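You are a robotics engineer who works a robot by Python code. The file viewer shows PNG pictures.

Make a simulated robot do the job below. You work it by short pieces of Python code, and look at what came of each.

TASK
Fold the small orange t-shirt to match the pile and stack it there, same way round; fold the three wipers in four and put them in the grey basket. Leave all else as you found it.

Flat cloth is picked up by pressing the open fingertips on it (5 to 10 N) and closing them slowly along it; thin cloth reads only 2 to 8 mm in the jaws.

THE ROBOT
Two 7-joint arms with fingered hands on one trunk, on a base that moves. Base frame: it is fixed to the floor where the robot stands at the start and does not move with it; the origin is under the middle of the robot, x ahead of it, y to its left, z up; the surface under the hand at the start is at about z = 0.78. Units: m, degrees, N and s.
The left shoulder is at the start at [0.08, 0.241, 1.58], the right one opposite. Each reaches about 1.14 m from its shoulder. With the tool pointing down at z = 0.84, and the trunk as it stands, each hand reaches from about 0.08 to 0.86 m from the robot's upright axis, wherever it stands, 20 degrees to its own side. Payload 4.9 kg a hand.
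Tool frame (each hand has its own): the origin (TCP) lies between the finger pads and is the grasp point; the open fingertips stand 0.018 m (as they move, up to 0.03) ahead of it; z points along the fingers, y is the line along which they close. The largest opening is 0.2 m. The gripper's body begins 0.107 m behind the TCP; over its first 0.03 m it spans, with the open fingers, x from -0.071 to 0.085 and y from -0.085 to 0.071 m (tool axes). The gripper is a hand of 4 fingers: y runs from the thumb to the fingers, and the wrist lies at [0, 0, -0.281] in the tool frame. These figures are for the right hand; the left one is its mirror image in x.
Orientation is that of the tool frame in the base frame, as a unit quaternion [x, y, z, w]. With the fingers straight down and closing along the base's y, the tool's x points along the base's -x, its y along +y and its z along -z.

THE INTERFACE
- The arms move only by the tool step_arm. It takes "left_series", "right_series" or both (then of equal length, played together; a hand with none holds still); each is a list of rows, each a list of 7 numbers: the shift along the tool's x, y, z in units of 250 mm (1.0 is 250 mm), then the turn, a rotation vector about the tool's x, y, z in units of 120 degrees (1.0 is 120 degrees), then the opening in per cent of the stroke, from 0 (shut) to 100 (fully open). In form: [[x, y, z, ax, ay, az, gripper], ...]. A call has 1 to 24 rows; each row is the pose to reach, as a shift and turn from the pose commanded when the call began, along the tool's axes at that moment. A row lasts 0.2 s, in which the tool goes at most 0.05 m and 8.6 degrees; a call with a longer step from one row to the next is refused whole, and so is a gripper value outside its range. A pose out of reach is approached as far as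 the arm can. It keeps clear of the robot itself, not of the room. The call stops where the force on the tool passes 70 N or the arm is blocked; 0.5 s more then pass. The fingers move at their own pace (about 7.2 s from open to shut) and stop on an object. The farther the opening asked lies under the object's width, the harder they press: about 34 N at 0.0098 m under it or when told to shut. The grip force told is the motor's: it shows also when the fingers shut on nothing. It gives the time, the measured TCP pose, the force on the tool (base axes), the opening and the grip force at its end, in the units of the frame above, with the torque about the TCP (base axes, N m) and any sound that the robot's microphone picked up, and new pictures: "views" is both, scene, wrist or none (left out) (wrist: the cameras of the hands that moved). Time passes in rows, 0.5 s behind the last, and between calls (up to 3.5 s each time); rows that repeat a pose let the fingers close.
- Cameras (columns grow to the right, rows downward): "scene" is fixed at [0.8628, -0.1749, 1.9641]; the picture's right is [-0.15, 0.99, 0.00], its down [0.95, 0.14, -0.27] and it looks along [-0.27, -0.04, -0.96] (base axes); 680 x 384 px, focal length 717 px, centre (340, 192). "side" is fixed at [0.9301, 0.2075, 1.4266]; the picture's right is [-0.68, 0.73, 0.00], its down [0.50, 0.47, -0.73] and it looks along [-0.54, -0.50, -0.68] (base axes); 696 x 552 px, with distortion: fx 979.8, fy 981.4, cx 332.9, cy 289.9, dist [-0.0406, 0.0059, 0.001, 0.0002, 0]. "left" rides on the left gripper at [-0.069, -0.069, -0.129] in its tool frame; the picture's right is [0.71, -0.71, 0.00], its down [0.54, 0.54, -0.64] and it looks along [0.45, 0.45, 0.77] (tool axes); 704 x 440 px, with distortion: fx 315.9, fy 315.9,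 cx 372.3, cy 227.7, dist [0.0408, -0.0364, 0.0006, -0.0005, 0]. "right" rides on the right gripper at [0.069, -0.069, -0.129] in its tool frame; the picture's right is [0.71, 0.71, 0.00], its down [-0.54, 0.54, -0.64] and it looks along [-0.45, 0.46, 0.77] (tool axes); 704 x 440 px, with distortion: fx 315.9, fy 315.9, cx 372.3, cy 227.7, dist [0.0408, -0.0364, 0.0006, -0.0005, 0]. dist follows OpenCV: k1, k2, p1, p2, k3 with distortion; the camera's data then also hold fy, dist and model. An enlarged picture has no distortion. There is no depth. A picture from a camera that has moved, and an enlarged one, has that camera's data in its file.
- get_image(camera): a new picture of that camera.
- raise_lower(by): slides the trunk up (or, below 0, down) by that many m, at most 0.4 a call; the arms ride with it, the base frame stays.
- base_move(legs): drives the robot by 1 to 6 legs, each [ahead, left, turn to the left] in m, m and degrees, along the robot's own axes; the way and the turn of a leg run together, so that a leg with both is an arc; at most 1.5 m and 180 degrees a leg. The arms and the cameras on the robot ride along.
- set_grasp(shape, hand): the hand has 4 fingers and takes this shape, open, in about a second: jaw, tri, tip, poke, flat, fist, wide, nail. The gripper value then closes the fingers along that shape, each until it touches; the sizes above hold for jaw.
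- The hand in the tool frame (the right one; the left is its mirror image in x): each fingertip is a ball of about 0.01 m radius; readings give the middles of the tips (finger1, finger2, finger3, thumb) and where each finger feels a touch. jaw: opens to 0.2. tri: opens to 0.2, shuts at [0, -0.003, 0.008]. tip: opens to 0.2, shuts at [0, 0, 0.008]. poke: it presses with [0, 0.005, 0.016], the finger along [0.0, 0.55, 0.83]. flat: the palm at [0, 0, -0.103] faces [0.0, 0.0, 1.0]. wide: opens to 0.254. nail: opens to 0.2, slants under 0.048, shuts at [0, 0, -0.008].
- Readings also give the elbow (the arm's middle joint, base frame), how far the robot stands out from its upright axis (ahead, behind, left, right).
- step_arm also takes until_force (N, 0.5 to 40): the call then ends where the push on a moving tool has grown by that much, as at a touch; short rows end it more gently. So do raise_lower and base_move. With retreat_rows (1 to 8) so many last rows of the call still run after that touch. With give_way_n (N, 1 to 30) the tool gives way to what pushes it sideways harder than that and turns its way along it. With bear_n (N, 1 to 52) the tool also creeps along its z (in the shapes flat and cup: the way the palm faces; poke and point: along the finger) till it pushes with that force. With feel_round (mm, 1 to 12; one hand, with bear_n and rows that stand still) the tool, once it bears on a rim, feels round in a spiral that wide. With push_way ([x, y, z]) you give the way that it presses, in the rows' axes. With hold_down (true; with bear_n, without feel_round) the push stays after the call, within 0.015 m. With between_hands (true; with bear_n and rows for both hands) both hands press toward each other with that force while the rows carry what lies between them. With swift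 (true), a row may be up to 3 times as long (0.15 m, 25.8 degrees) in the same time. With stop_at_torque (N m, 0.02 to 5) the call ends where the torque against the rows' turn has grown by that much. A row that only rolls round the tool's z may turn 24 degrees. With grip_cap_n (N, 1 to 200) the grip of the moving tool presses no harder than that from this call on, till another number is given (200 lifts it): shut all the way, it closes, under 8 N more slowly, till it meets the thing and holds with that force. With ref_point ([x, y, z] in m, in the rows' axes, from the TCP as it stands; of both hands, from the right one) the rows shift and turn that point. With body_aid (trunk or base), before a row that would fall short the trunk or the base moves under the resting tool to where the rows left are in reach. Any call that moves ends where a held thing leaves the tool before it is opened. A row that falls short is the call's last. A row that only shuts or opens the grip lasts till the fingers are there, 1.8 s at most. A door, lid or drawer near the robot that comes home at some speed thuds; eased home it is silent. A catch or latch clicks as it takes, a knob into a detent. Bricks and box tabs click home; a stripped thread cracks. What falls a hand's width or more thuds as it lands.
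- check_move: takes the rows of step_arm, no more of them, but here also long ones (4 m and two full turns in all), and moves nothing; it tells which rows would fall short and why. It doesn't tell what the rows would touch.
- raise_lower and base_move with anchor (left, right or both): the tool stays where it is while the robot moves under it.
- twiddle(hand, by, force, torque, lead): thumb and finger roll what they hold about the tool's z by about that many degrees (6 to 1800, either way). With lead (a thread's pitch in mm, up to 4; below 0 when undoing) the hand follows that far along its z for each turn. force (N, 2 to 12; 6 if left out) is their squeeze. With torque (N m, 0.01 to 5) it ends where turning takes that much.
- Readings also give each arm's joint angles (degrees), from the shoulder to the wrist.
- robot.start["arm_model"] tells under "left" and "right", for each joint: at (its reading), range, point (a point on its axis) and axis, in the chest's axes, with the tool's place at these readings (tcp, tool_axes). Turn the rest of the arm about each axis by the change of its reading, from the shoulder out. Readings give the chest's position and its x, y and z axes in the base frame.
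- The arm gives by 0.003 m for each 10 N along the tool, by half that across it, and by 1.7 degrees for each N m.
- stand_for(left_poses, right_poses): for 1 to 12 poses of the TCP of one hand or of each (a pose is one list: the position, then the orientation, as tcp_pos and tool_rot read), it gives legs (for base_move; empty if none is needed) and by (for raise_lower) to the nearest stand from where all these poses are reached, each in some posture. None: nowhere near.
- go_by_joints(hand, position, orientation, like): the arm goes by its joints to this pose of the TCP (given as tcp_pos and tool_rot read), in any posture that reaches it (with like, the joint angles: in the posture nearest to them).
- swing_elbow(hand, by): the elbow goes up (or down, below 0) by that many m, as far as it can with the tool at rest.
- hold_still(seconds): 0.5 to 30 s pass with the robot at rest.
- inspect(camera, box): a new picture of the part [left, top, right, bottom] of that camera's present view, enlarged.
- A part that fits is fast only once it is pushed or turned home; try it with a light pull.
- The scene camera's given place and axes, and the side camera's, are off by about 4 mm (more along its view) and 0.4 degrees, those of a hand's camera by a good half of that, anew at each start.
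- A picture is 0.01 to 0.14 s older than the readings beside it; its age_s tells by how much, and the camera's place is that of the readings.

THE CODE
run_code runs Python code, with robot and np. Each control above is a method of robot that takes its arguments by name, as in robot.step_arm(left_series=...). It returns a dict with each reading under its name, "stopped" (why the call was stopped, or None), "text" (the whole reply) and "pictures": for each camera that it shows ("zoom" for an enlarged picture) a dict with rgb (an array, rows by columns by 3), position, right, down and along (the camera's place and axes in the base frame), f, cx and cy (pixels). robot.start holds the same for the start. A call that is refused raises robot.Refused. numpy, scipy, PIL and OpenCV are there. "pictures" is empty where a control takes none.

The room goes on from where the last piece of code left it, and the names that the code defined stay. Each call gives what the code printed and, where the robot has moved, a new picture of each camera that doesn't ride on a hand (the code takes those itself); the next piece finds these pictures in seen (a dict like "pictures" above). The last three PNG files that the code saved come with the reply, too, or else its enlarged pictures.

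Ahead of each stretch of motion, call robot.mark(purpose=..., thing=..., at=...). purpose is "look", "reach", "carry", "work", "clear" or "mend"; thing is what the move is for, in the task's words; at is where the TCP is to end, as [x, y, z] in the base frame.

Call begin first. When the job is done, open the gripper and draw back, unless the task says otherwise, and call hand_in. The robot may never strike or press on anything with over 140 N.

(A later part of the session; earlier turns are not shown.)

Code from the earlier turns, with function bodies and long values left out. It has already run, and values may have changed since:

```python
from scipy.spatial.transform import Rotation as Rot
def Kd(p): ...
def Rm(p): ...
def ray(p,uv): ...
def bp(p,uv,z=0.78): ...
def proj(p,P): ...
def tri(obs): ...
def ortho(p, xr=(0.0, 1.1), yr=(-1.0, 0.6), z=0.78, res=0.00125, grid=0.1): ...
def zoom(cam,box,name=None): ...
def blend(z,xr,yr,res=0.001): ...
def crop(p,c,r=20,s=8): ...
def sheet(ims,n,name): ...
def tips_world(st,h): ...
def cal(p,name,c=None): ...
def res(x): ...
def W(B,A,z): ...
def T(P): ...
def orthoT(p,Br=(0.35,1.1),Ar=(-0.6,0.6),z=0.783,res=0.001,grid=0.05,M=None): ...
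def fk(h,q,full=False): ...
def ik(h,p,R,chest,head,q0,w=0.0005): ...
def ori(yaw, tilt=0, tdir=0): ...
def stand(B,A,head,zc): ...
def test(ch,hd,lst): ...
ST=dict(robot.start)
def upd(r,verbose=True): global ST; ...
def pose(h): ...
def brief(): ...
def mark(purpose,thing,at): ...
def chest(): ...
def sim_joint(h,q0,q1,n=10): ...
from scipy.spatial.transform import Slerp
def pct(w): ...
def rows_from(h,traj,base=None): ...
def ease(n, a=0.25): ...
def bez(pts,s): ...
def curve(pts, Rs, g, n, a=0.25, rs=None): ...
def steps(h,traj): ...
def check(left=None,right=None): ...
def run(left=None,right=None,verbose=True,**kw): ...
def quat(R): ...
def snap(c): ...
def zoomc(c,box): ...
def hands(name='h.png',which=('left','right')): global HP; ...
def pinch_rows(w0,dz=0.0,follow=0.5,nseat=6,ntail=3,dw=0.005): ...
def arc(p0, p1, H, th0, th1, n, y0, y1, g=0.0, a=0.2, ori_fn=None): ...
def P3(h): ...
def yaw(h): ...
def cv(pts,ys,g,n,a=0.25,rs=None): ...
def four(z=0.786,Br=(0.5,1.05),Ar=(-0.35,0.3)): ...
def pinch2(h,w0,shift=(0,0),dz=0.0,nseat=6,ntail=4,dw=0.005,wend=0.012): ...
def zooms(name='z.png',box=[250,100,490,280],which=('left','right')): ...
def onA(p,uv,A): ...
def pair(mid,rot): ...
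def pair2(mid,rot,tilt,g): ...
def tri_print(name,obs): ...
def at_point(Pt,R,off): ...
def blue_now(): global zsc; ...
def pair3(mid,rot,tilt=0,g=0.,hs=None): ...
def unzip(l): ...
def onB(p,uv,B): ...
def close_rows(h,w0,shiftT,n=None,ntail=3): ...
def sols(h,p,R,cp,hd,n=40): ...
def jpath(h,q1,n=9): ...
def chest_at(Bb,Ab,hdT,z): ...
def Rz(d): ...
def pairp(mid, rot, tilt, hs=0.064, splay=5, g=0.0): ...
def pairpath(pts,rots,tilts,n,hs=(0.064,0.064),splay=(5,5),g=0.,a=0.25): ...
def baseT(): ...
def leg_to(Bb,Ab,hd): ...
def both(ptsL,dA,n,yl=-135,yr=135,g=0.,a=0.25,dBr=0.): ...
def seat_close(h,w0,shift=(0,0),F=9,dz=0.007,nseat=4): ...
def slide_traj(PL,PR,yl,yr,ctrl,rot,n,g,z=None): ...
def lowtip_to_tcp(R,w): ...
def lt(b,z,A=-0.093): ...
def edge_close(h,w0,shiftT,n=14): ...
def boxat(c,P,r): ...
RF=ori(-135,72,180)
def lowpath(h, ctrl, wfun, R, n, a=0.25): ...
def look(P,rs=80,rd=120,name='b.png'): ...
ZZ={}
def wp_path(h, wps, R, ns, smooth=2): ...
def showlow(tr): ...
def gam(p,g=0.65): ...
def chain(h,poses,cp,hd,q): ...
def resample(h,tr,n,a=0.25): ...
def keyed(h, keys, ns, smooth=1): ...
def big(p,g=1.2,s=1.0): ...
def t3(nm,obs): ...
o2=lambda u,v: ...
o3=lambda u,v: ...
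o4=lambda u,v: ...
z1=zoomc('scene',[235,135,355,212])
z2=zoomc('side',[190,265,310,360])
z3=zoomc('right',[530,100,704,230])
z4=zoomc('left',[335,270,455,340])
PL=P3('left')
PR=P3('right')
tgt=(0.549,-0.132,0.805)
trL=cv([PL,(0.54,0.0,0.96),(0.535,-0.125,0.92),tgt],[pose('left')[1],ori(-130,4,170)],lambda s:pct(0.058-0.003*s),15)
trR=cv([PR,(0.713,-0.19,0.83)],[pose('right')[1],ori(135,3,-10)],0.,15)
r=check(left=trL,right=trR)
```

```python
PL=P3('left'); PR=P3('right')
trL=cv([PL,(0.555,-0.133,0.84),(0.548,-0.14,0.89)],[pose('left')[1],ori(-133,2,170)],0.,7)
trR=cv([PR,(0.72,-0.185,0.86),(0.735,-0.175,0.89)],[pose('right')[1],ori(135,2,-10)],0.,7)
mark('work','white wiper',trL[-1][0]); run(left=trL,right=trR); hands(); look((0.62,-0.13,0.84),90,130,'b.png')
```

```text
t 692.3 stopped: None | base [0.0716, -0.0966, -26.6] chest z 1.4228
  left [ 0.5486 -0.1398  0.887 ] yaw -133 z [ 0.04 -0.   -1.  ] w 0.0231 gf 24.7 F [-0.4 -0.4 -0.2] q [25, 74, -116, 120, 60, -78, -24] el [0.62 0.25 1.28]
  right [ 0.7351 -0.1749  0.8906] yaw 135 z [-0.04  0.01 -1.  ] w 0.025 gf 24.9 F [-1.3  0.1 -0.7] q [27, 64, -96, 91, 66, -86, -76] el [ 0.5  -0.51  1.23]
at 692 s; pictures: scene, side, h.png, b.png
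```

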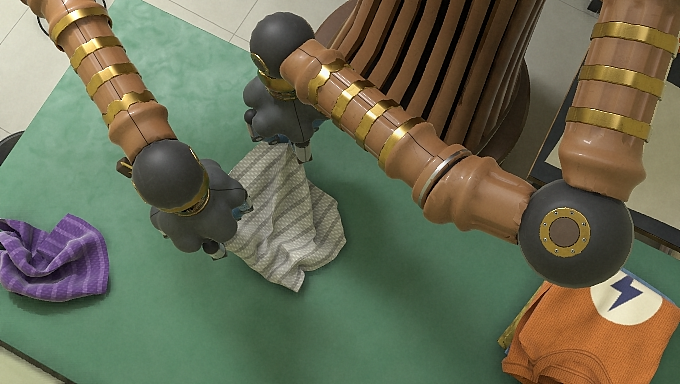

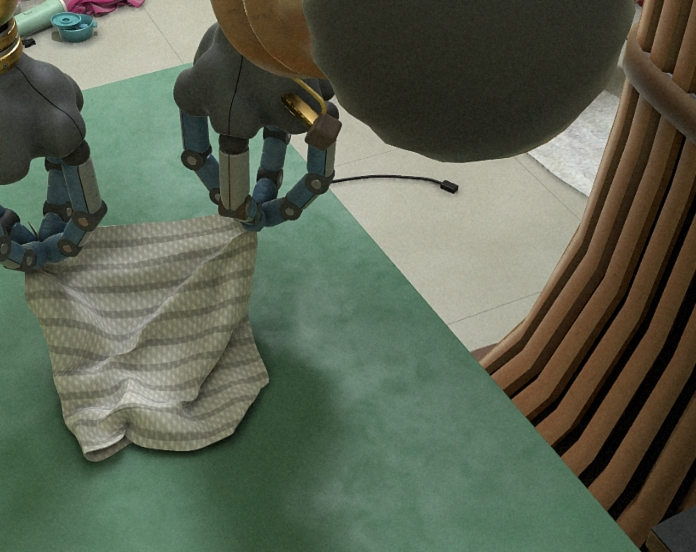

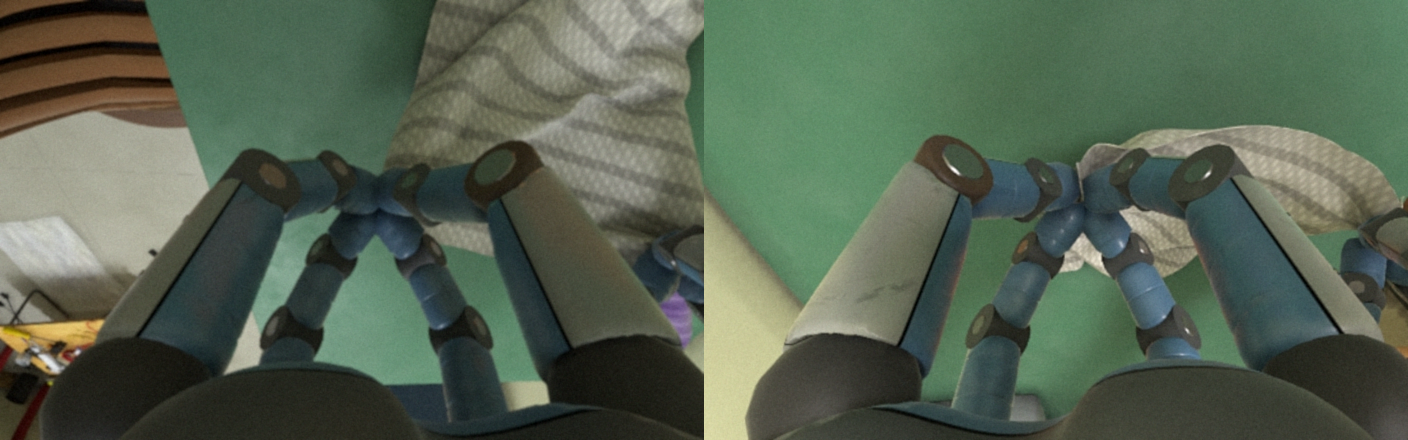

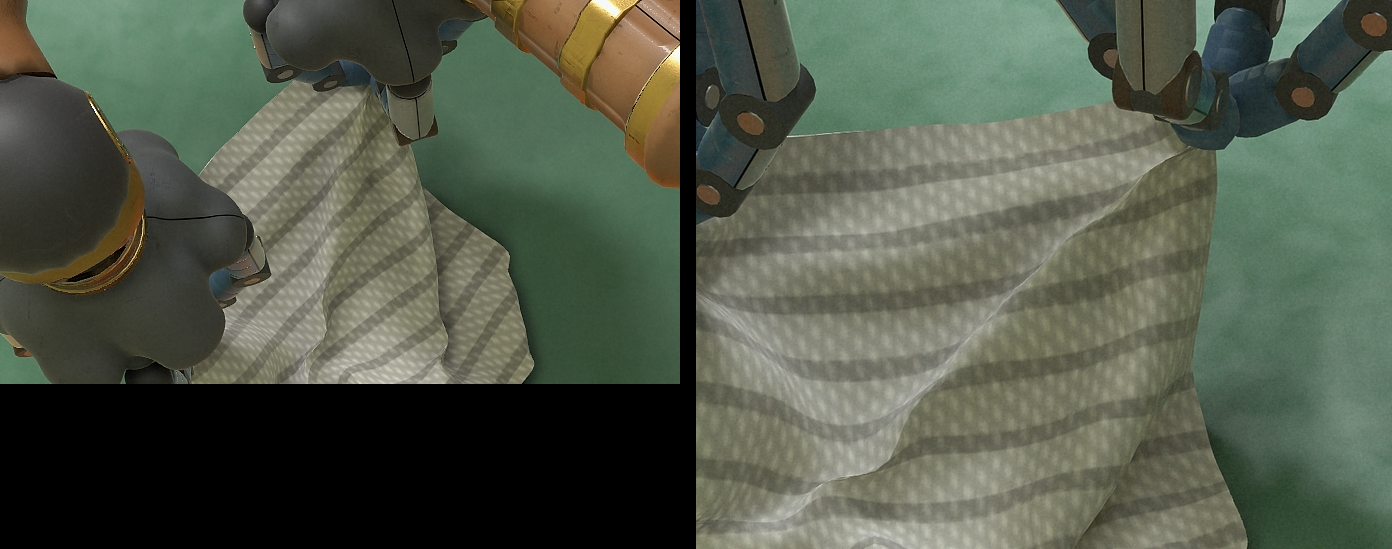

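```python
qL=np.array(ST['left_joint angles']); qR=np.array(ST['right_joint angles'])
for (Bb,Ab,hd,Ac) in [(-0.256,-0.066,-7.5,-0.11),(-0.22,-0.066,0,-0.13),(-0.22,-0.066,8,-0.11),(-0.20,-0.066,8,-0.14),(-0.19,-0.10,12,-0.13)]:
    cp,h2=chest_at(Bb,Ab,hd,1.42); print('base',Bb,Ab,hd,'strip',Ac)
    A0=Ac-0.065
    for o in chain('right',[((0.615,A0,1.05),ori(135)),((0.615,A0+0.13,0.89),ori(135)),((0.615,A0+0.02,0.805),ori(135))],cp,h2,qR): print('  R',o)
    for o in chain('left',[((0.41,A0,1.05),ori(-135)),((0.41,A0+0.13,0.89),ori(-135)),((0.41,A0+0.02,0.805),ori(-135)),((0.36,Ac,0.85),ori(-135,40,180)),((0.36,Ac,0.76),RF),((0.44,Ac,0.76),RF),((0.40,Ac,0.79),RF)],cp,h2,qL): print('  L',o)
```

```text
base -0.256 -0.066 -7.5 strip -0.11
  R ([1, 79, -78, 39, 74, -89, -106], np.float64(0.0), np.float64(0.0), array([ 0.24, -0.34,  1.35]))
  R ([-20, 72, -80, 11, 76, -70, -111], np.float64(0.0132), np.float64(4.9), array([ 0.2 , -0.18,  1.29]))
  R ([-13, 66, -79, 11, 74, -64, -118], np.float64(0.0145), np.float64(5.2), array([ 0.2 , -0.24,  1.25]))
  L ([21, 84, -95, 93, 84, -85, -55], np.float64(0.0), np.float64(0.0), array([0.3 , 0.22, 1.37]))
  L ([34, 75, -108, 95, 73, -75, -62], np.float64(0.0), np.float64(0.0), array([0.26, 0.32, 1.29]))
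  L ([19, 68, -107, 78, 70, -70, -61], np.float64(0.0), np.float64(0.0), array([0.27, 0.2 , 1.24]))
  L ([29, 64, -122, 112, 14, -86, -25], np.float64(0.0), np.float64(0.0), array([0.23, 0.28, 1.21]))
  L ([21, 48, -135, 88, -26, -94, -8], np.float64(0.0), np.float64(0.0), array([0.17, 0.21, 1.1 ]))
  L ([20, 51, -131, 81, -23, -85, -7], np.float64(0.0), np.float64(0.0), array([0.19, 0.2 , 1.12]))
  L ([22, 52, -133, 90, -23, -92, -10], np.float64(0.0), np.float64(0.0), array([0.19, 0.22, 1.12]))
base -0.22 -0.066 0 strip -0.13
  R ([23, 76, -80, 66, 73, -93, -94], np.float64(0.0), np.float64(0.0), array([ 0.28, -0.44,  1.32]))
  R ([4, 68, -82, 43, 69, -80, -95], np.float64(0.0), np.float64(0.0), array([ 0.28, -0.29,  1.26]))
  R ([11, 63, -84, 41, 67, -73, -104], np.float64(0.0), np.float64(0.0), array([ 0.26, -0.35,  1.22]))
  L ([9, 83, -94, 90, 84, -86, -54], np.float64(0.0), np.float64(0.0), array([0.31, 0.21, 1.37]))
  L ([23, 74, -107, 94, 73, -75, -60], np.float64(0.0), np.float64(0.0), array([0.27, 0.31, 1.29]))
  L ([7, 67, -106, 75, 71, -70, -60], np.float64(0.0), np.float64(0.0), array([0.27, 0.19, 1.24]))
  L ([16, 64, -121, 109, 16, -87, -23], np.float64(0.0), np.float64(0.0), array([0.25, 0.25, 1.21]))
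  L ([5, 50, -134, 85, -19, -97, -4], np.float64(0.0), np.float64(0.0), array([0.19, 0.17, 1.11]))
  L ([4, 53, -131, 78, -17, -88, -4], np.float64(0.0), np.float64(0.0), array([0.21, 0.17, 1.13]))
  L ([6, 54, -133, 87, -17, -95, -6], np.float64(0.0), np.float64(0.0), array([0.21, 0.18, 1.14]))
base -0.22 -0.066 8 strip -0.11
  R ([34, 76, -83, 74, 75, -93, -88], np.float64(0.0), np.float64(0.0), array([ 0.3 , -0.45,  1.32]))
  R ([17, 68, -86, 55, 69, -80, -88], np.float64(0.0), np.float64(0.0), array([ 0.31, -0.31,  1.25]))
  R ([25, 62, -89, 53, 67, -74, -96], np.float64(0.0), np.float64(0.0), array([ 0.28, -0.37,  1.21]))
  L ([1, 83, -94, 85, 84, -86, -59], np.float64(0.0), np.float64(0.0), array([0.27, 0.21, 1.37]))
  L ([15, 74, -105, 89, 74, -75, -65], np.float64(0.0), np.float64(0.0), array([0.24, 0.31, 1.29]))
  L ([-2, 67, -104, 70, 73, -70, -66], np.float64(0.0), np.float64(0.0), array([0.24, 0.19, 1.24]))
  L ([11, 64, -119, 107, 16, -83, -27], np.float64(0.0), np.float64(0.0), array([0.21, 0.28, 1.21]))
  L ([0, 50, -132, 83, -21, -92, -6], np.float64(0.0), np.float64(0.0), array([0.15, 0.2 , 1.11]))
  L ([-1, 53, -129, 75, -19, -83, -5], np.float64(0.0), np.float64(0.0), array([0.17, 0.19, 1.13]))
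  L ([1, 54, -131, 85, -19, -90, -8], np.float64(0.0), np.float64(0.0), array([0.17, 0.21, 1.14]))
base -0.2 -0.066 8 strip -0.14
  R ([39, 76, -84, 80, 75, -93, -87], np.float64(0.0), np.float64(0.0), array([ 0.31, -0.48,  1.32]))
  R ([23, 67, -88, 63, 69, -81, -85], np.float64(0.0), np.float64(0.0), array([ 0.32, -0.36,  1.25]))
  R ([32, 62, -92, 61, 66, -75, -94], np.float64(0.0), np.float64(0.0), array([ 0.29, -0.41,  1.21]))
  L ([-2, 83, -94, 85, 84, -86, -56], np.float64(0.0), np.float64(0.0), array([0.29, 0.19, 1.37]))
  L ([12, 74, -105, 90, 74, -75, -61], np.float64(0.0), np.float64(0.0), array([0.26, 0.29, 1.29]))
  L ([-5, 67, -104, 70, 72, -70, -62], np.float64(0.0), np.float64(0.0), array([0.26, 0.17, 1.24]))
  L ([6, 64, -119, 106, 17, -85, -23], np.float64(0.0), np.float64(0.0), array([0.24, 0.24, 1.21]))
  L ([-7, 51, -132, 82, -15, -95, -3], np.float64(0.0), np.float64(0.0), array([0.18, 0.16, 1.12]))
  L ([-8, 54, -130, 75, -14, -86, -3], np.float64(0.0), np.float64(0.0), array([0.19, 0.16, 1.14]))
  L ([-6, 55, -131, 84, -14, -93, -5], np.float64(0.0), np.float64(0.0), array([0.2 , 0.17, 1.15]))
base -0.19 -0.1 12 strip -0.13
  R ([42, 75, -85, 85, 75, -94, -82], np.float64(0.0), np.float64(0.0), array([ 0.34, -0.5 ,  1.31]))
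  R ([26, 66, -89, 67, 68, -82, -80], np.float64(0.0), np.float64(0.0), array([ 0.35, -0.37,  1.24]))
  R ([35, 61, -94, 66, 65, -76, -88], np.float64(0.0), np.float64(0.0), array([ 0.32, -0.44,  1.21]))
  L ([-1, 83, -94, 88, 84, -86, -57], np.float64(0.0), np.float64(0.0), array([0.28, 0.2 , 1.37]))
  L ([13, 74, -105, 92, 73, -76, -64], np.float64(0.0), np.float64(0.0), array([0.24, 0.3 , 1.28]))
  L ([-3, 67, -105, 74, 71, -71, -64], np.float64(0.0), np.float64(0.0), array([0.25, 0.18, 1.24]))
  L ([9, 63, -120, 109, 14, -84, -27], np.float64(0.0), np.float64(0.0), array([0.22, 0.26, 1.2 ]))
  L ([-1, 49, -133, 86, -24, -93, -7], np.float64(0.0), np.float64(0.0), array([0.16, 0.19, 1.11]))
  L ([-2, 52, -130, 78, -21, -84, -7], np.float64(0.0), np.float64(0.0), array([0.18, 0.18, 1.12]))
  L ([0, 53, -131, 87, -21, -91, -9], np.float64(0.0), np.float64(0.0), array([0.18, 0.2 , 1.13]))
at 692 s; pictures: none, as the robot has not moved
```

```python
PL=P3('left'); PR=P3('right')
trL=cv([PL,(0.535,-0.15,0.99),(0.475,-0.16,1.075)],[pose('left')[1],ori(-135)],0.,11)
trR=cv([PR,(0.732,-0.17,0.99),(0.678,-0.16,1.075)],[pose('right')[1],ori(135)],0.,11)
print([round(float(np.linalg.norm(a[0]-b[0])),3) for a,b in zip(trL,trR)])
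r=check(left=trL,right=trR)
if 'every row' in r['text']:
    mark('work','white wiper',trL[-1][0]); run(left=trL,right=trR); hands(); look((0.58,-0.15,0.93),100,170,'b.png')
```

```text
[0.19, 0.191, 0.193, 0.194, 0.196, 0.197, 0.199, 0.2, 0.202, 0.203, 0.203]
left max step (np.float64(0.0226), np.float64(0.3))
right max step (np.float64(0.0216), np.float64(0.3))
every row is in reach
left fingertips at the last pose, as now bent (base frame): [[0.395, -0.297, 1.072], [0.389, -0.31, 1.073], [0.403, -0.315, 1.072], [0.408, -0.301, 1.071]]
right fingertips at the last pose, as now bent (base frame): [[0.578, -0.376, 1.072], [0.583, -0.363, 1.072], [0.596, -0.369, 1.073], [0.594, -0.385, 1.07]]
t 695.0 stopped: None | base [0.0716, -0.0966, -26.6] chest z 1.4223
  left [ 0.4758 -0.1601  1.075 ] yaw -135 z [ 0. -0. -1.] w 0.0221 gf 25.3 F [0.8 0.3 0.7] q [20, 83, -97, 134, 80, -90, -13] el [0.65 0.21 1.37]
  right [ 0.6769 -0.1608  1.0746] yaw 135 z [ 0. -0. -1.] w 0.025 gf 24.3 F [-0.9 -0.2 -0.7] q [29, 74, -86, 112, 76, -100, -61] el [ 0.52 -0.54  1.3 ]
at 697 s; pictures: scene, side, h.png, b.png
```

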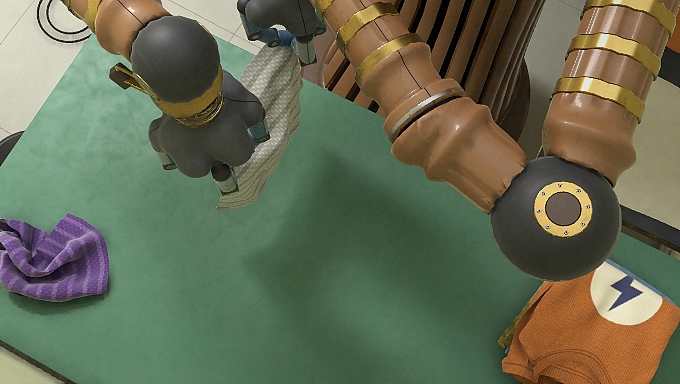

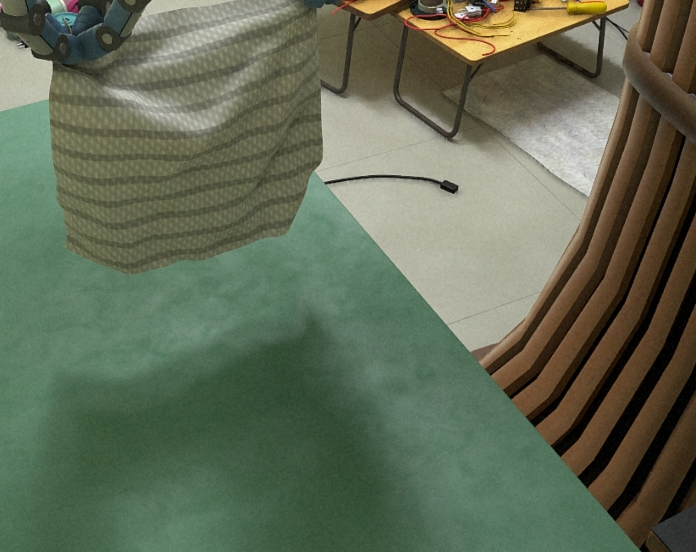

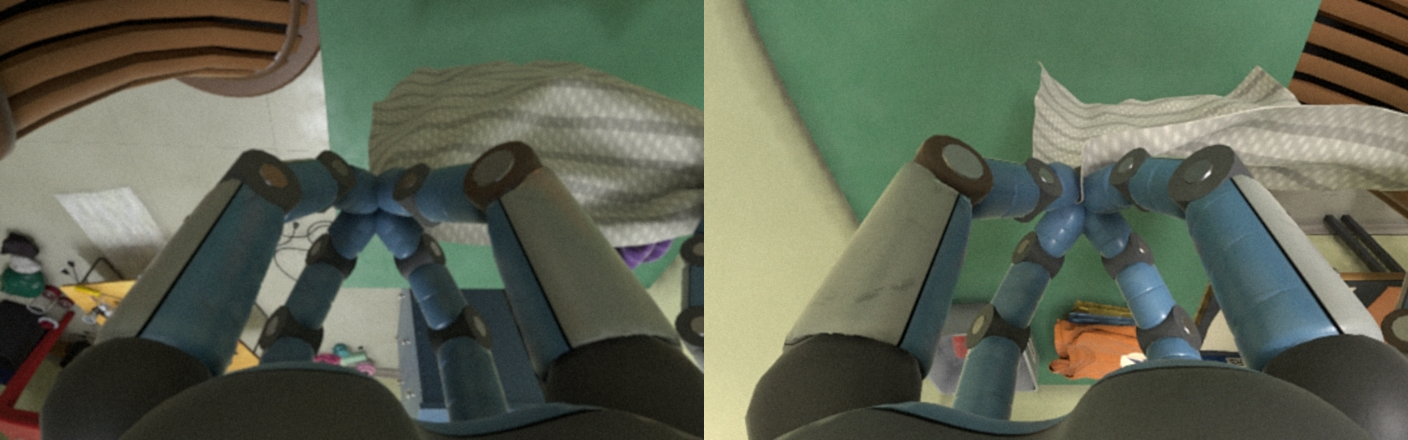

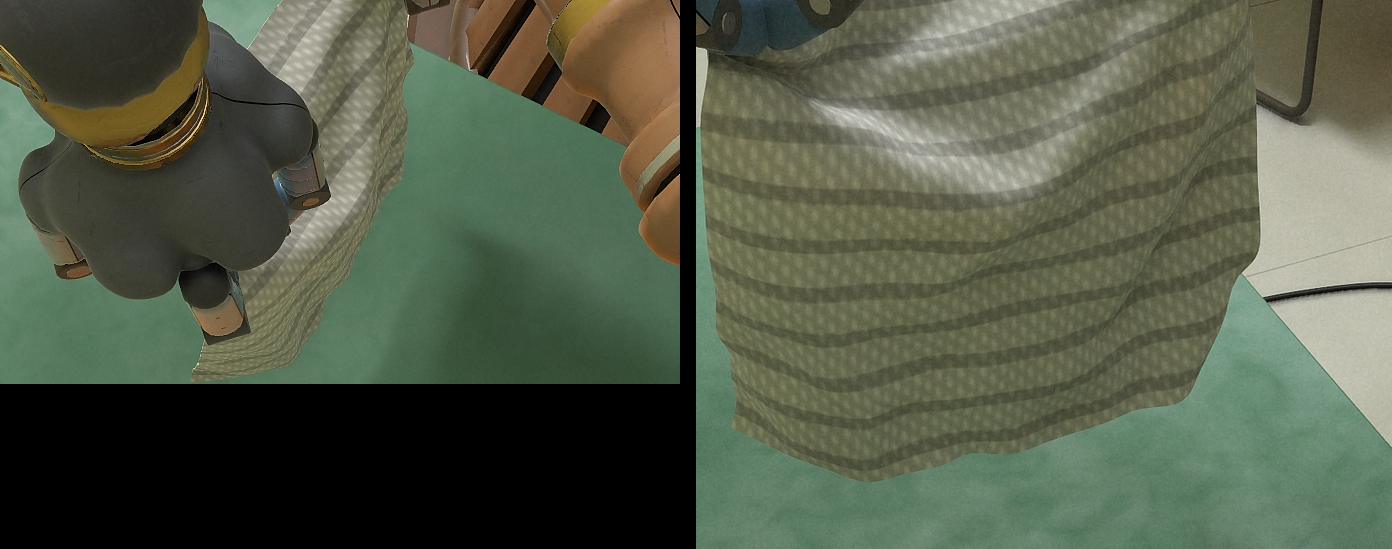

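```python
leg=leg_to(-0.22,-0.066,3.0); print(leg)
cp,h2=chest_at(-0.22,-0.066,3,1.42)
print(chain('right',[(P3('right'),ori(135))],cp,h2,np.array(ST['right_joint angles'])))
mark('carry','white wiper',pose('left')[0])
upd(robot.base_move(legs=[leg],anchor='both')); print(baseT()); print(ST['text'][:300])
hands(); look((0.58,-0.15,0.90),100,170,'b.png')
```

```text
[-0.319428577113883, -0.010798633481612125, 10.600000000000001]
[([16, 80, -78, 49, 75, -92, -101], np.float64(0.0), np.float64(0.0), array([ 0.31, -0.36,  1.35]))]
t 704.3 stopped: None | base [-0.2296, 0.0076, -16.0] chest z 1.4222
  left [ 0.4773 -0.1601  1.074 ] yaw -135 z [ 0. -0. -1.] w 0.0221 gf 25.0 F [-0.8  1.8  0.7] q [7, 85, -92, 81, 86, -87, -64] el [0.29 0.22 1.38]
  right [ 0.6791 -0.1594  1.0736] yaw 135 z [ 0.  0. -1.] w 0.025 gf 24.8 F [-0.  -0.2 -1.3] q [17, 80, -80, 51, 76, -92, -99] el [ 0.31 -0.37  1.36]
[-0.21956538 -0.06756451  3.        ]
time: 704.3
left_tcp_pos: [0.3992, -0.3068, 1.074]
left_tool_rot: [0.849, -0.528, 0.001, 0.0]
left_wrist_force: [-0.2, 2.0, 0.7]
left_wrist_torque: [-0.3, 0.04, 0.14]
left_gripper_width: 0.0221
left_gripper_force: 25.0
left_shape: jaw
left_fingertips: [[-0.0091, -0.0023, 0.0026], [-0.0003, 0.0089, 0
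at 705 s; pictures: scene, side, h.png, b.png
```

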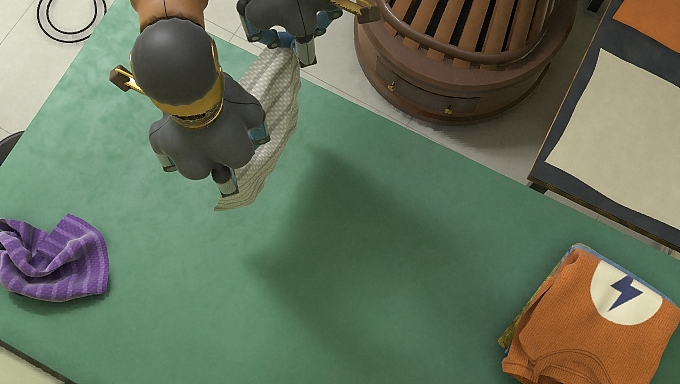

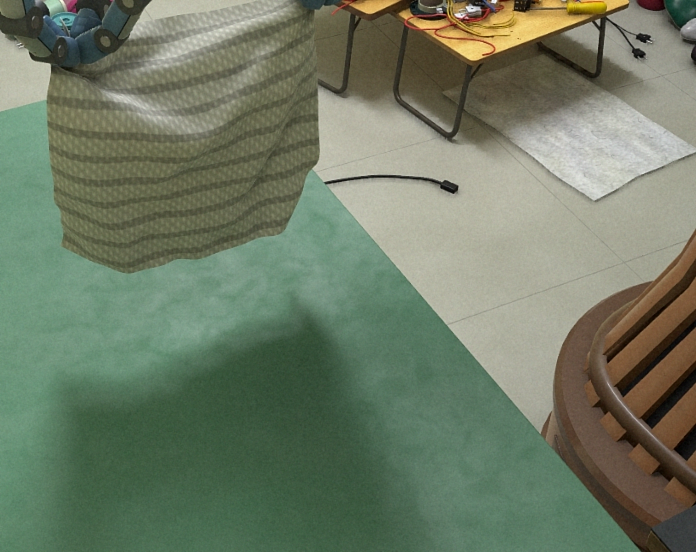

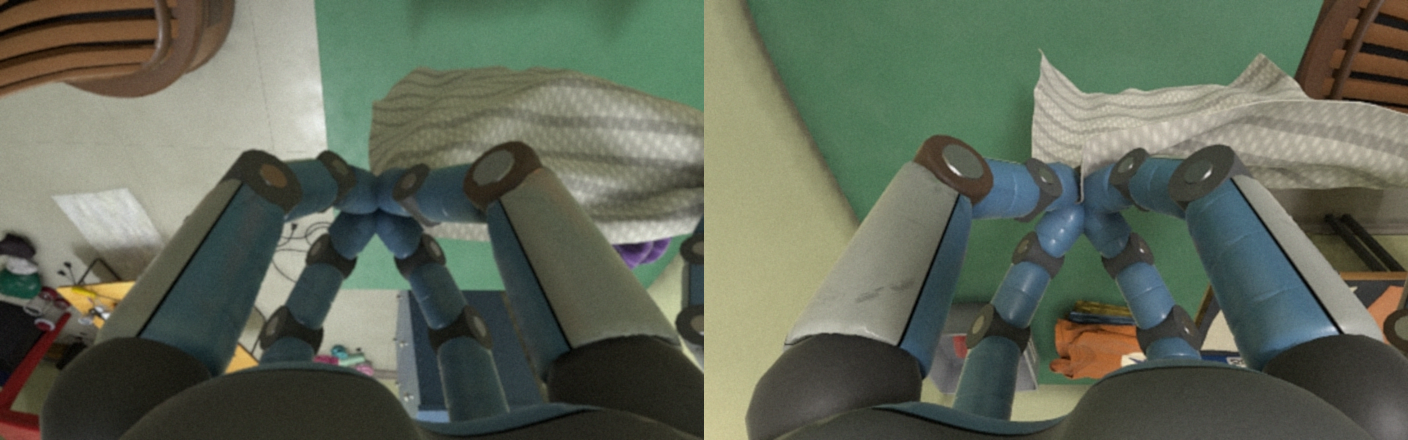

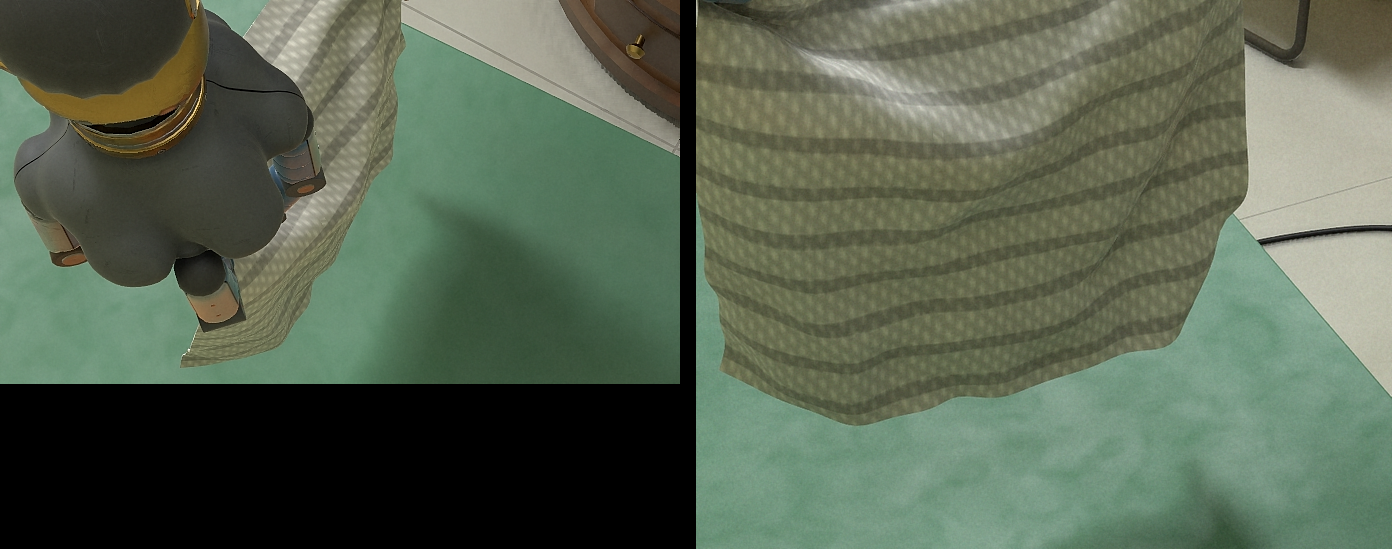

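```python
zs=ZZ['side']; zc=ZZ['scene']; hr=HP['right']; hl=HP['left']
t3('C2',[(zs,(721-696,371)),(zc,(180,367)),(hr,(1041-704,50))])
t3('b1',[(zs,(856-696,425)),(zc,(280,348)),(hr,(1085-704,94))])
t3('b2',[(zs,(1170-696,344)),(zc,(391,160)),(hr,(1235-704,85))])
print('C1',T(bp(hr,(1261-704,55),0.83)),T(bp(hr,(1261-704,55),0.82)))
z3=zoomc('right',[320,30,704,220]); z4=zoomc('left',[340,40,704,260])
sheet([big(z3,1),big(z4,0.8)],2,'a.png')
```

```text
C2 [ 0.716 -0.191  0.87 ] [[0.6, 0.5], [1.4, -1.8], [-1.7, -0.5]]
b1 [ 0.674 -0.146  0.855] [[-1.3, 2.1], [0.4, -3.3], [-1.0, 0.4]]
b2 [ 0.522 -0.15   0.841] [[3.5, -2.0], [1.2, -11.2], [-9.4, 1.3]]
C1 [ 0.48911826 -0.17763172  0.83      ] [ 0.48397255 -0.1755609   0.82      ]
at 705 s; pictures: a.png
```

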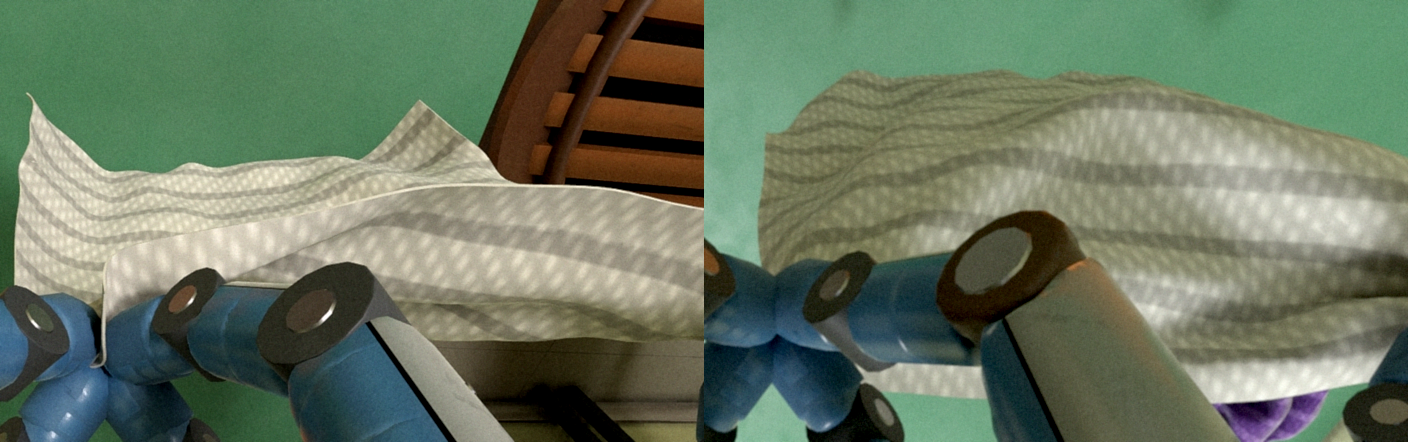

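```python
PL=P3('left'); PR=P3('right')
def pair2(ptsL,ptsR,n,a=0.25,RLf=None,RRf=None,g=0.):
    # same Bezier parameter for both hands, paced by the left path
    u=np.linspace(0,1,300); CL=np.array([bez([np.array(p,float) for p in ptsL],x) for x in u]); CR=np.array([bez([np.array(p,float) for p in ptsR],x) for x in u])
    L=np.r_[0,np.cumsum(np.linalg.norm(np.diff((CL+CR)/2,axis=0),axis=1))]+u*1e-9
    sL=Slerp([0,1],Rot.from_matrix(np.array([pose('left')[1],RLf if RLf is not None else pose('left')[1]]))); sR=Slerp([0,1],Rot.from_matrix(np.array([pose('right')[1],RRf if RRf is not None else pose('right')[1]])))
    a_,b_=[],[]
    for s in ease(n,a):
        s=min(s,1.0); x=np.interp(s*L[-1],L,u); gg=g(s) if callable(g) else g
        a_.append((W(*[np.interp(x,u,CL[:,i]) for i in range(3)]),sL(s).as_matrix(),gg)); b_.append((W(*[np.interp(x,u,CR[:,i]) for i in range(3)]),sR(s).as_matrix(),gg))
    return a_,b_
dR=np.array([0.206,0,-0.016])
tl=keyed('left',[(0.396,-0.20,1.045,ori(-135),0),(0.395,-0.195,1.015,ori(-135),0),(0.395,-0.065,0.89,ori(-135),0)],[6,2,11],smooth=2)
trr=keyed('right',[(*(np.array(k)+dR),ori(135),0) for k in[(0.396,-0.20,1.045),(0.395,-0.195,1.015),(0.395,-0.065,0.89)]],[6,2,11],smooth=2)
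tl=[(p,Q,0.) for p,Q,g in tl]; trr=[(p,Q,0.) for p,Q,g in trr]
tl=resample('left',tl,22,0.15); trr=resample('right',trr,22,0.15)
r=check(left=tl,right=trr)
if 'every row' in r['text']:
    mark('work','white wiper',tl[-1][0]); run(left=tl,right=trr); hands(); look((0.50,-0.11,0.80),100,150,'b.png')
```

```text
left max step (np.float64(0.0159), np.float64(0.0))
right max step (np.float64(0.0159), np.float64(0.0))
every row is in reach
left fingertips at the last pose, as now bent (base frame): [[0.35, -0.18, 0.887], [0.344, -0.193, 0.888], [0.357, -0.197, 0.888], [0.363, -0.184, 0.887]]
right fingertips at the last pose, as now bent (base frame): [[0.536, -0.26, 0.872], [0.541, -0.248, 0.872], [0.554, -0.254, 0.873], [0.553, -0.27, 0.87]]
t 709.5 stopped: None | base [-0.2296, 0.0076, -16.0] chest z 1.4222
  left [ 0.3948 -0.0634  0.8902] yaw -135 z [ 0. -0. -1.] w 0.0221 gf 25.1 F [ 1.  -0.7  1.1] q [21, 74, -106, 95, 72, -76, -58] el [0.25 0.31 1.29]
  right [ 0.6007 -0.0642  0.8738] yaw 135 z [ 0.  0. -1.] w 0.025 gf 24.8 F [-1. -1. -1.] q [12, 66, -84, 54, 67, -80, -89] el [ 0.29 -0.33  1.24]
at 710 s; pictures: scene, side, h.png, b.png
```

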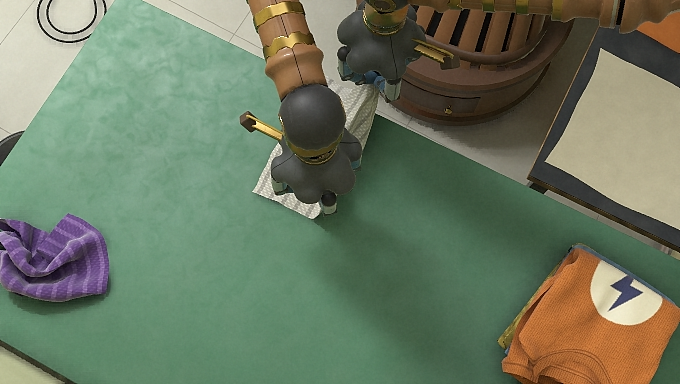

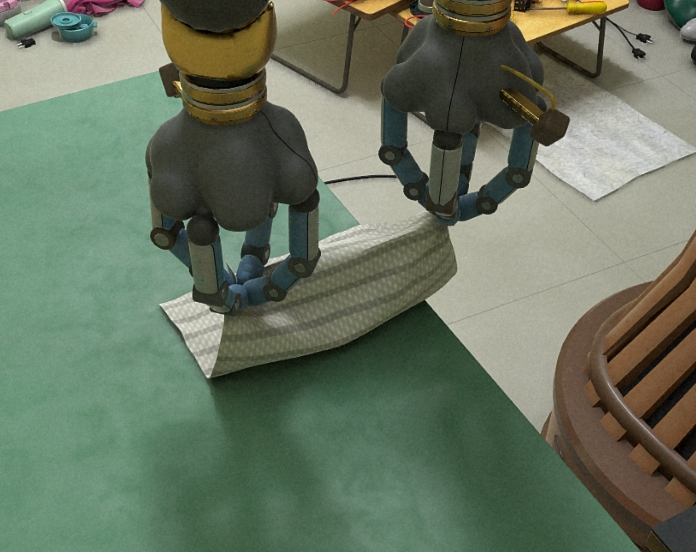

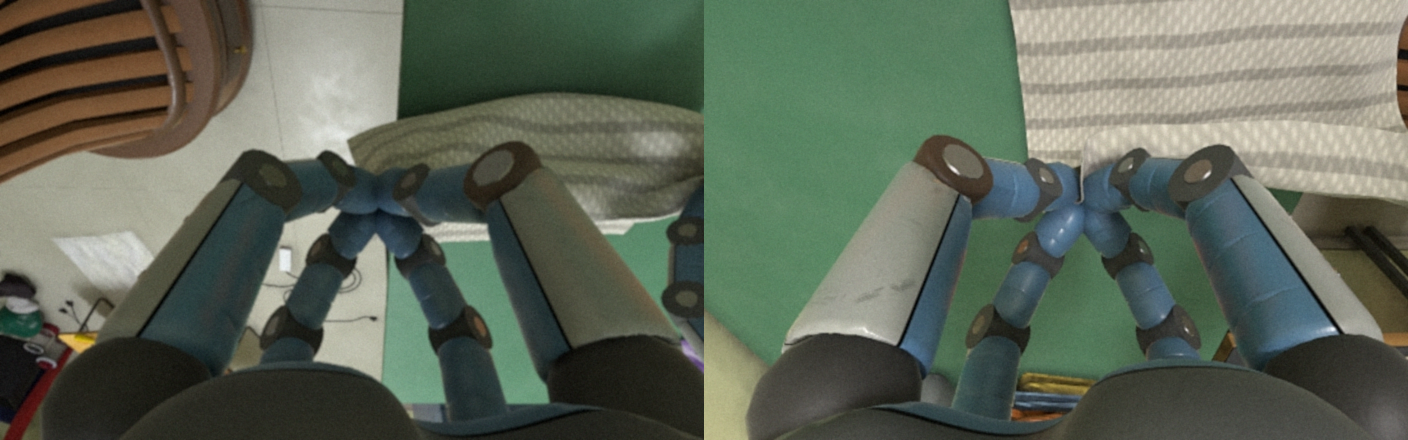

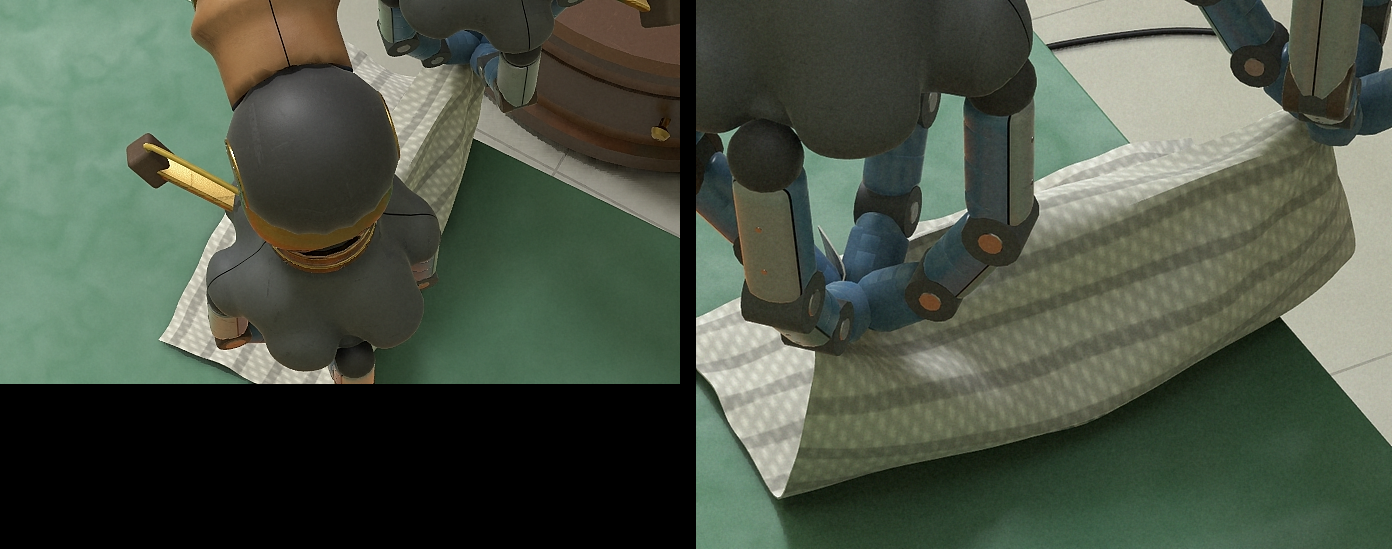

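```python
sd=snap('side'); sc=snap('scene'); zs=ZZ['side']; zc=ZZ['scene']
t3('C2',[(zc,(160,340)),(sd,(160,304))])
print('C2 on table',T(bp(zc,(160,340),0.783)),T(bp(sd,(160,304),0.783)))
print('free edge',T(bp(zc,(222,215),0.782)),T(bp(zc,(195,268),0.782)))
print('fold far',T(bp(zs,(779-696,497),0.784)))
print('near free',T(bp(zs,(1128-696,143),0.782)),T(bp(zs,(1040-696,180),0.782)))
t3('nearfold',[(zs,(1355-696,250)),(HP['left'],(348,139))])
z1=zoomc('scene',[300,50,420,150]); z2=zoomc('side',[310,190,470,310]); z4=zoomc('left',[330,90,704,270]); z3=zoomc('right',[290,0,704,230])
sheet([big(z1,1),big(z2,1),big(z4,0.8),big(z3,1)],2,'a.png')
sheet([orthoT(sd,(0.33,0.68),(-0.25,0.0),0.782,0.0006,0.02),orthoT(HP['right'],(0.33,0.68),(-0.25,0.0),0.782,0.0006,0.02),orthoT(HP['left'],(0.33,0.68),(-0.25,0.0),0.782,0.0006,0.02)],3,'o.png')
```

```text
C2 [ 0.643 -0.173  0.782] [[0.7, -1.0], [-0.8, 0.3]]
C2 on table [ 0.64428683 -0.17285073  0.783     ] [ 0.64264124 -0.17246679  0.783     ]
free edge [ 0.5466954  -0.17901812  0.782     ] [ 0.58867945 -0.17690898  0.782     ]
fold far [ 0.63817724 -0.06295938  0.784     ]
near free [ 0.41667696 -0.18897643  0.782     ] [ 0.46351592 -0.1845864   0.782     ]
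nearfold [ 0.376 -0.069  0.795] [[-1.4, -0.8], [-0.5, -0.8]]
at 710 s; pictures: a.png, o.png
```

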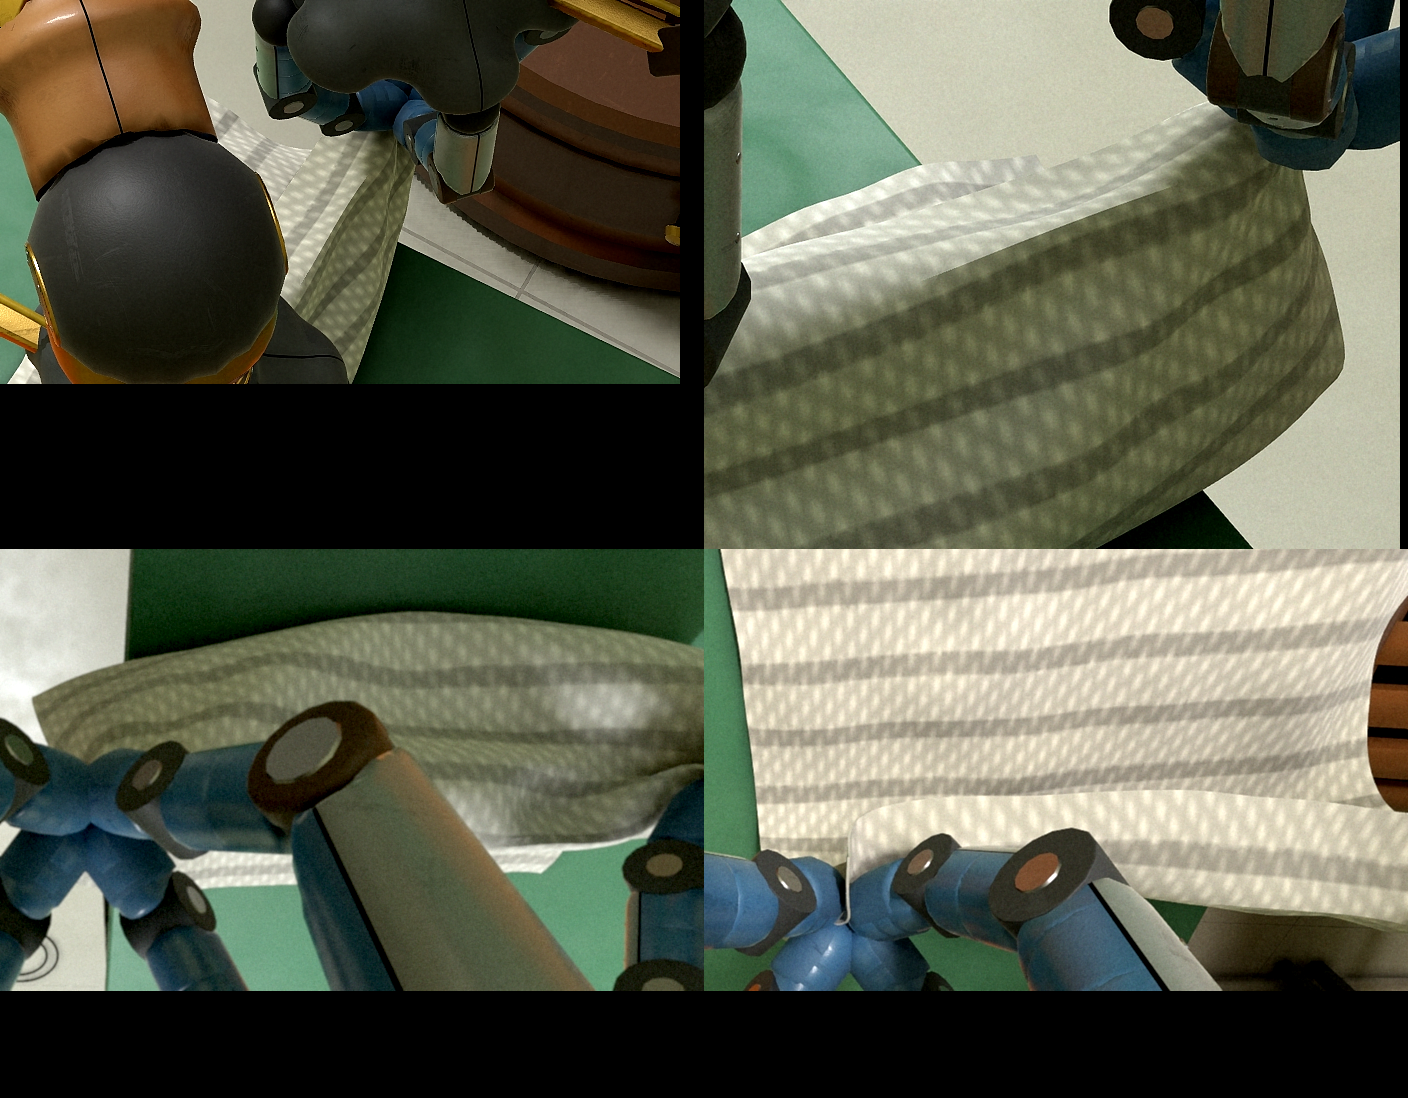

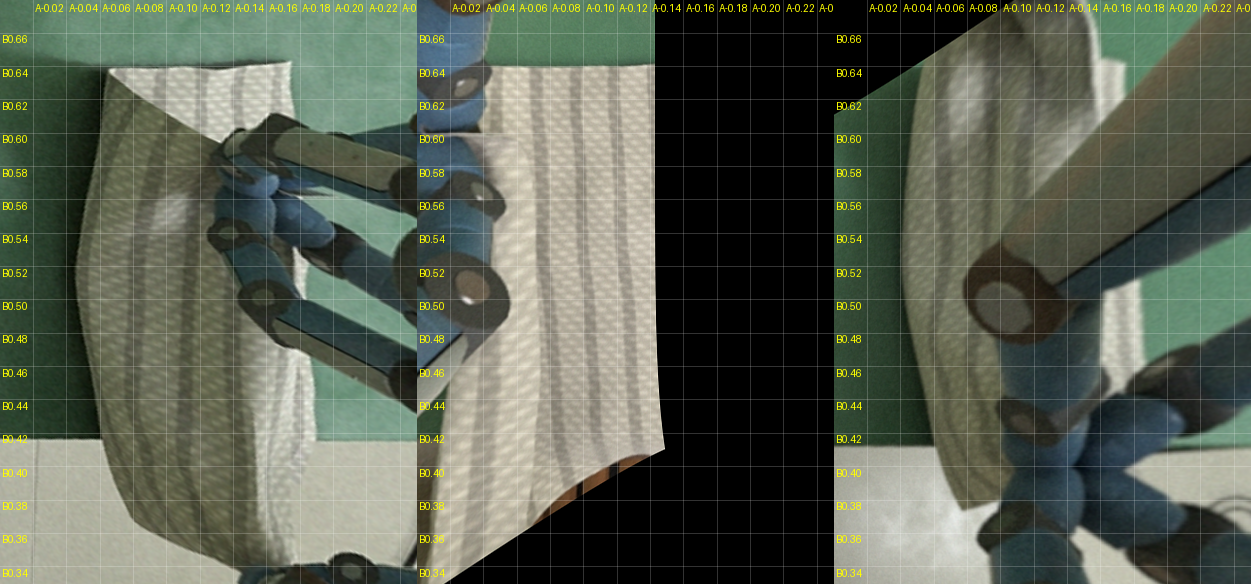

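```python
PL=P3('left'); PR=P3('right')
tl,trr=pair2([PL,(0.397,-0.125,0.878),(0.403,-0.168,0.84),(0.404,-0.169,0.805)],[PR,(0.603,-0.11,0.866),(0.608,-0.146,0.835),(0.609,-0.147,0.806)],12,RLf=ori(-131),RRf=ori(139))
r=check(left=tl,right=trr)
if 'every row' in r['text']:
    mark('work','white wiper',tl[-1][0]); run(left=tl,right=trr); hands(); look((0.50,-0.13,0.80),100,150,'b.png')
    sheet([orthoT(ZZ['side'],(0.33,0.68),(-0.25,0.0),0.785,0.0006,0.02),orthoT(HP['right'],(0.33,0.68),(-0.25,0.0),0.785,0.0006,0.02),orthoT(HP['left'],(0.33,0.68),(-0.25,0.0),0.785,0.0006,0.02)],3,'o.png')
```

```text
left max step (np.float64(0.0148), np.float64(0.4))
right max step (np.float64(0.0118), np.float64(0.4))
every row is in reach
left fingertips at the last pose, as now bent (base frame): [[0.323, -0.283, 0.802], [0.318, -0.296, 0.803], [0.332, -0.3, 0.803], [0.336, -0.285, 0.802]]
right fingertips at the last pose, as now bent (base frame): [[0.517, -0.342, 0.805], [0.521, -0.329, 0.805], [0.535, -0.334, 0.806], [0.535, -0.35, 0.803]]
t 713.0 stopped: None | base [-0.2296, 0.0076, -16.0] chest z 1.422
  left [ 0.4033 -0.169   0.8046] yaw -131 z [-0.  0. -1.] w 0.0221 gf 25.5 F [0.2 0.2 1.9] q [4, 67, -105, 76, 70, -71, -57] el [0.26 0.19 1.24]
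  right [ 0.6084 -0.1471  0.8069] yaw 139 z [ 0. -0. -1.] w 0.025 gf 25.1 F [-1.2 -0.9 -0.2] q [17, 62, -87, 50, 66, -75, -101] el [ 0.27 -0.36  1.22]
at 713 s; pictures: scene, side, h.png, b.png, o.png
```

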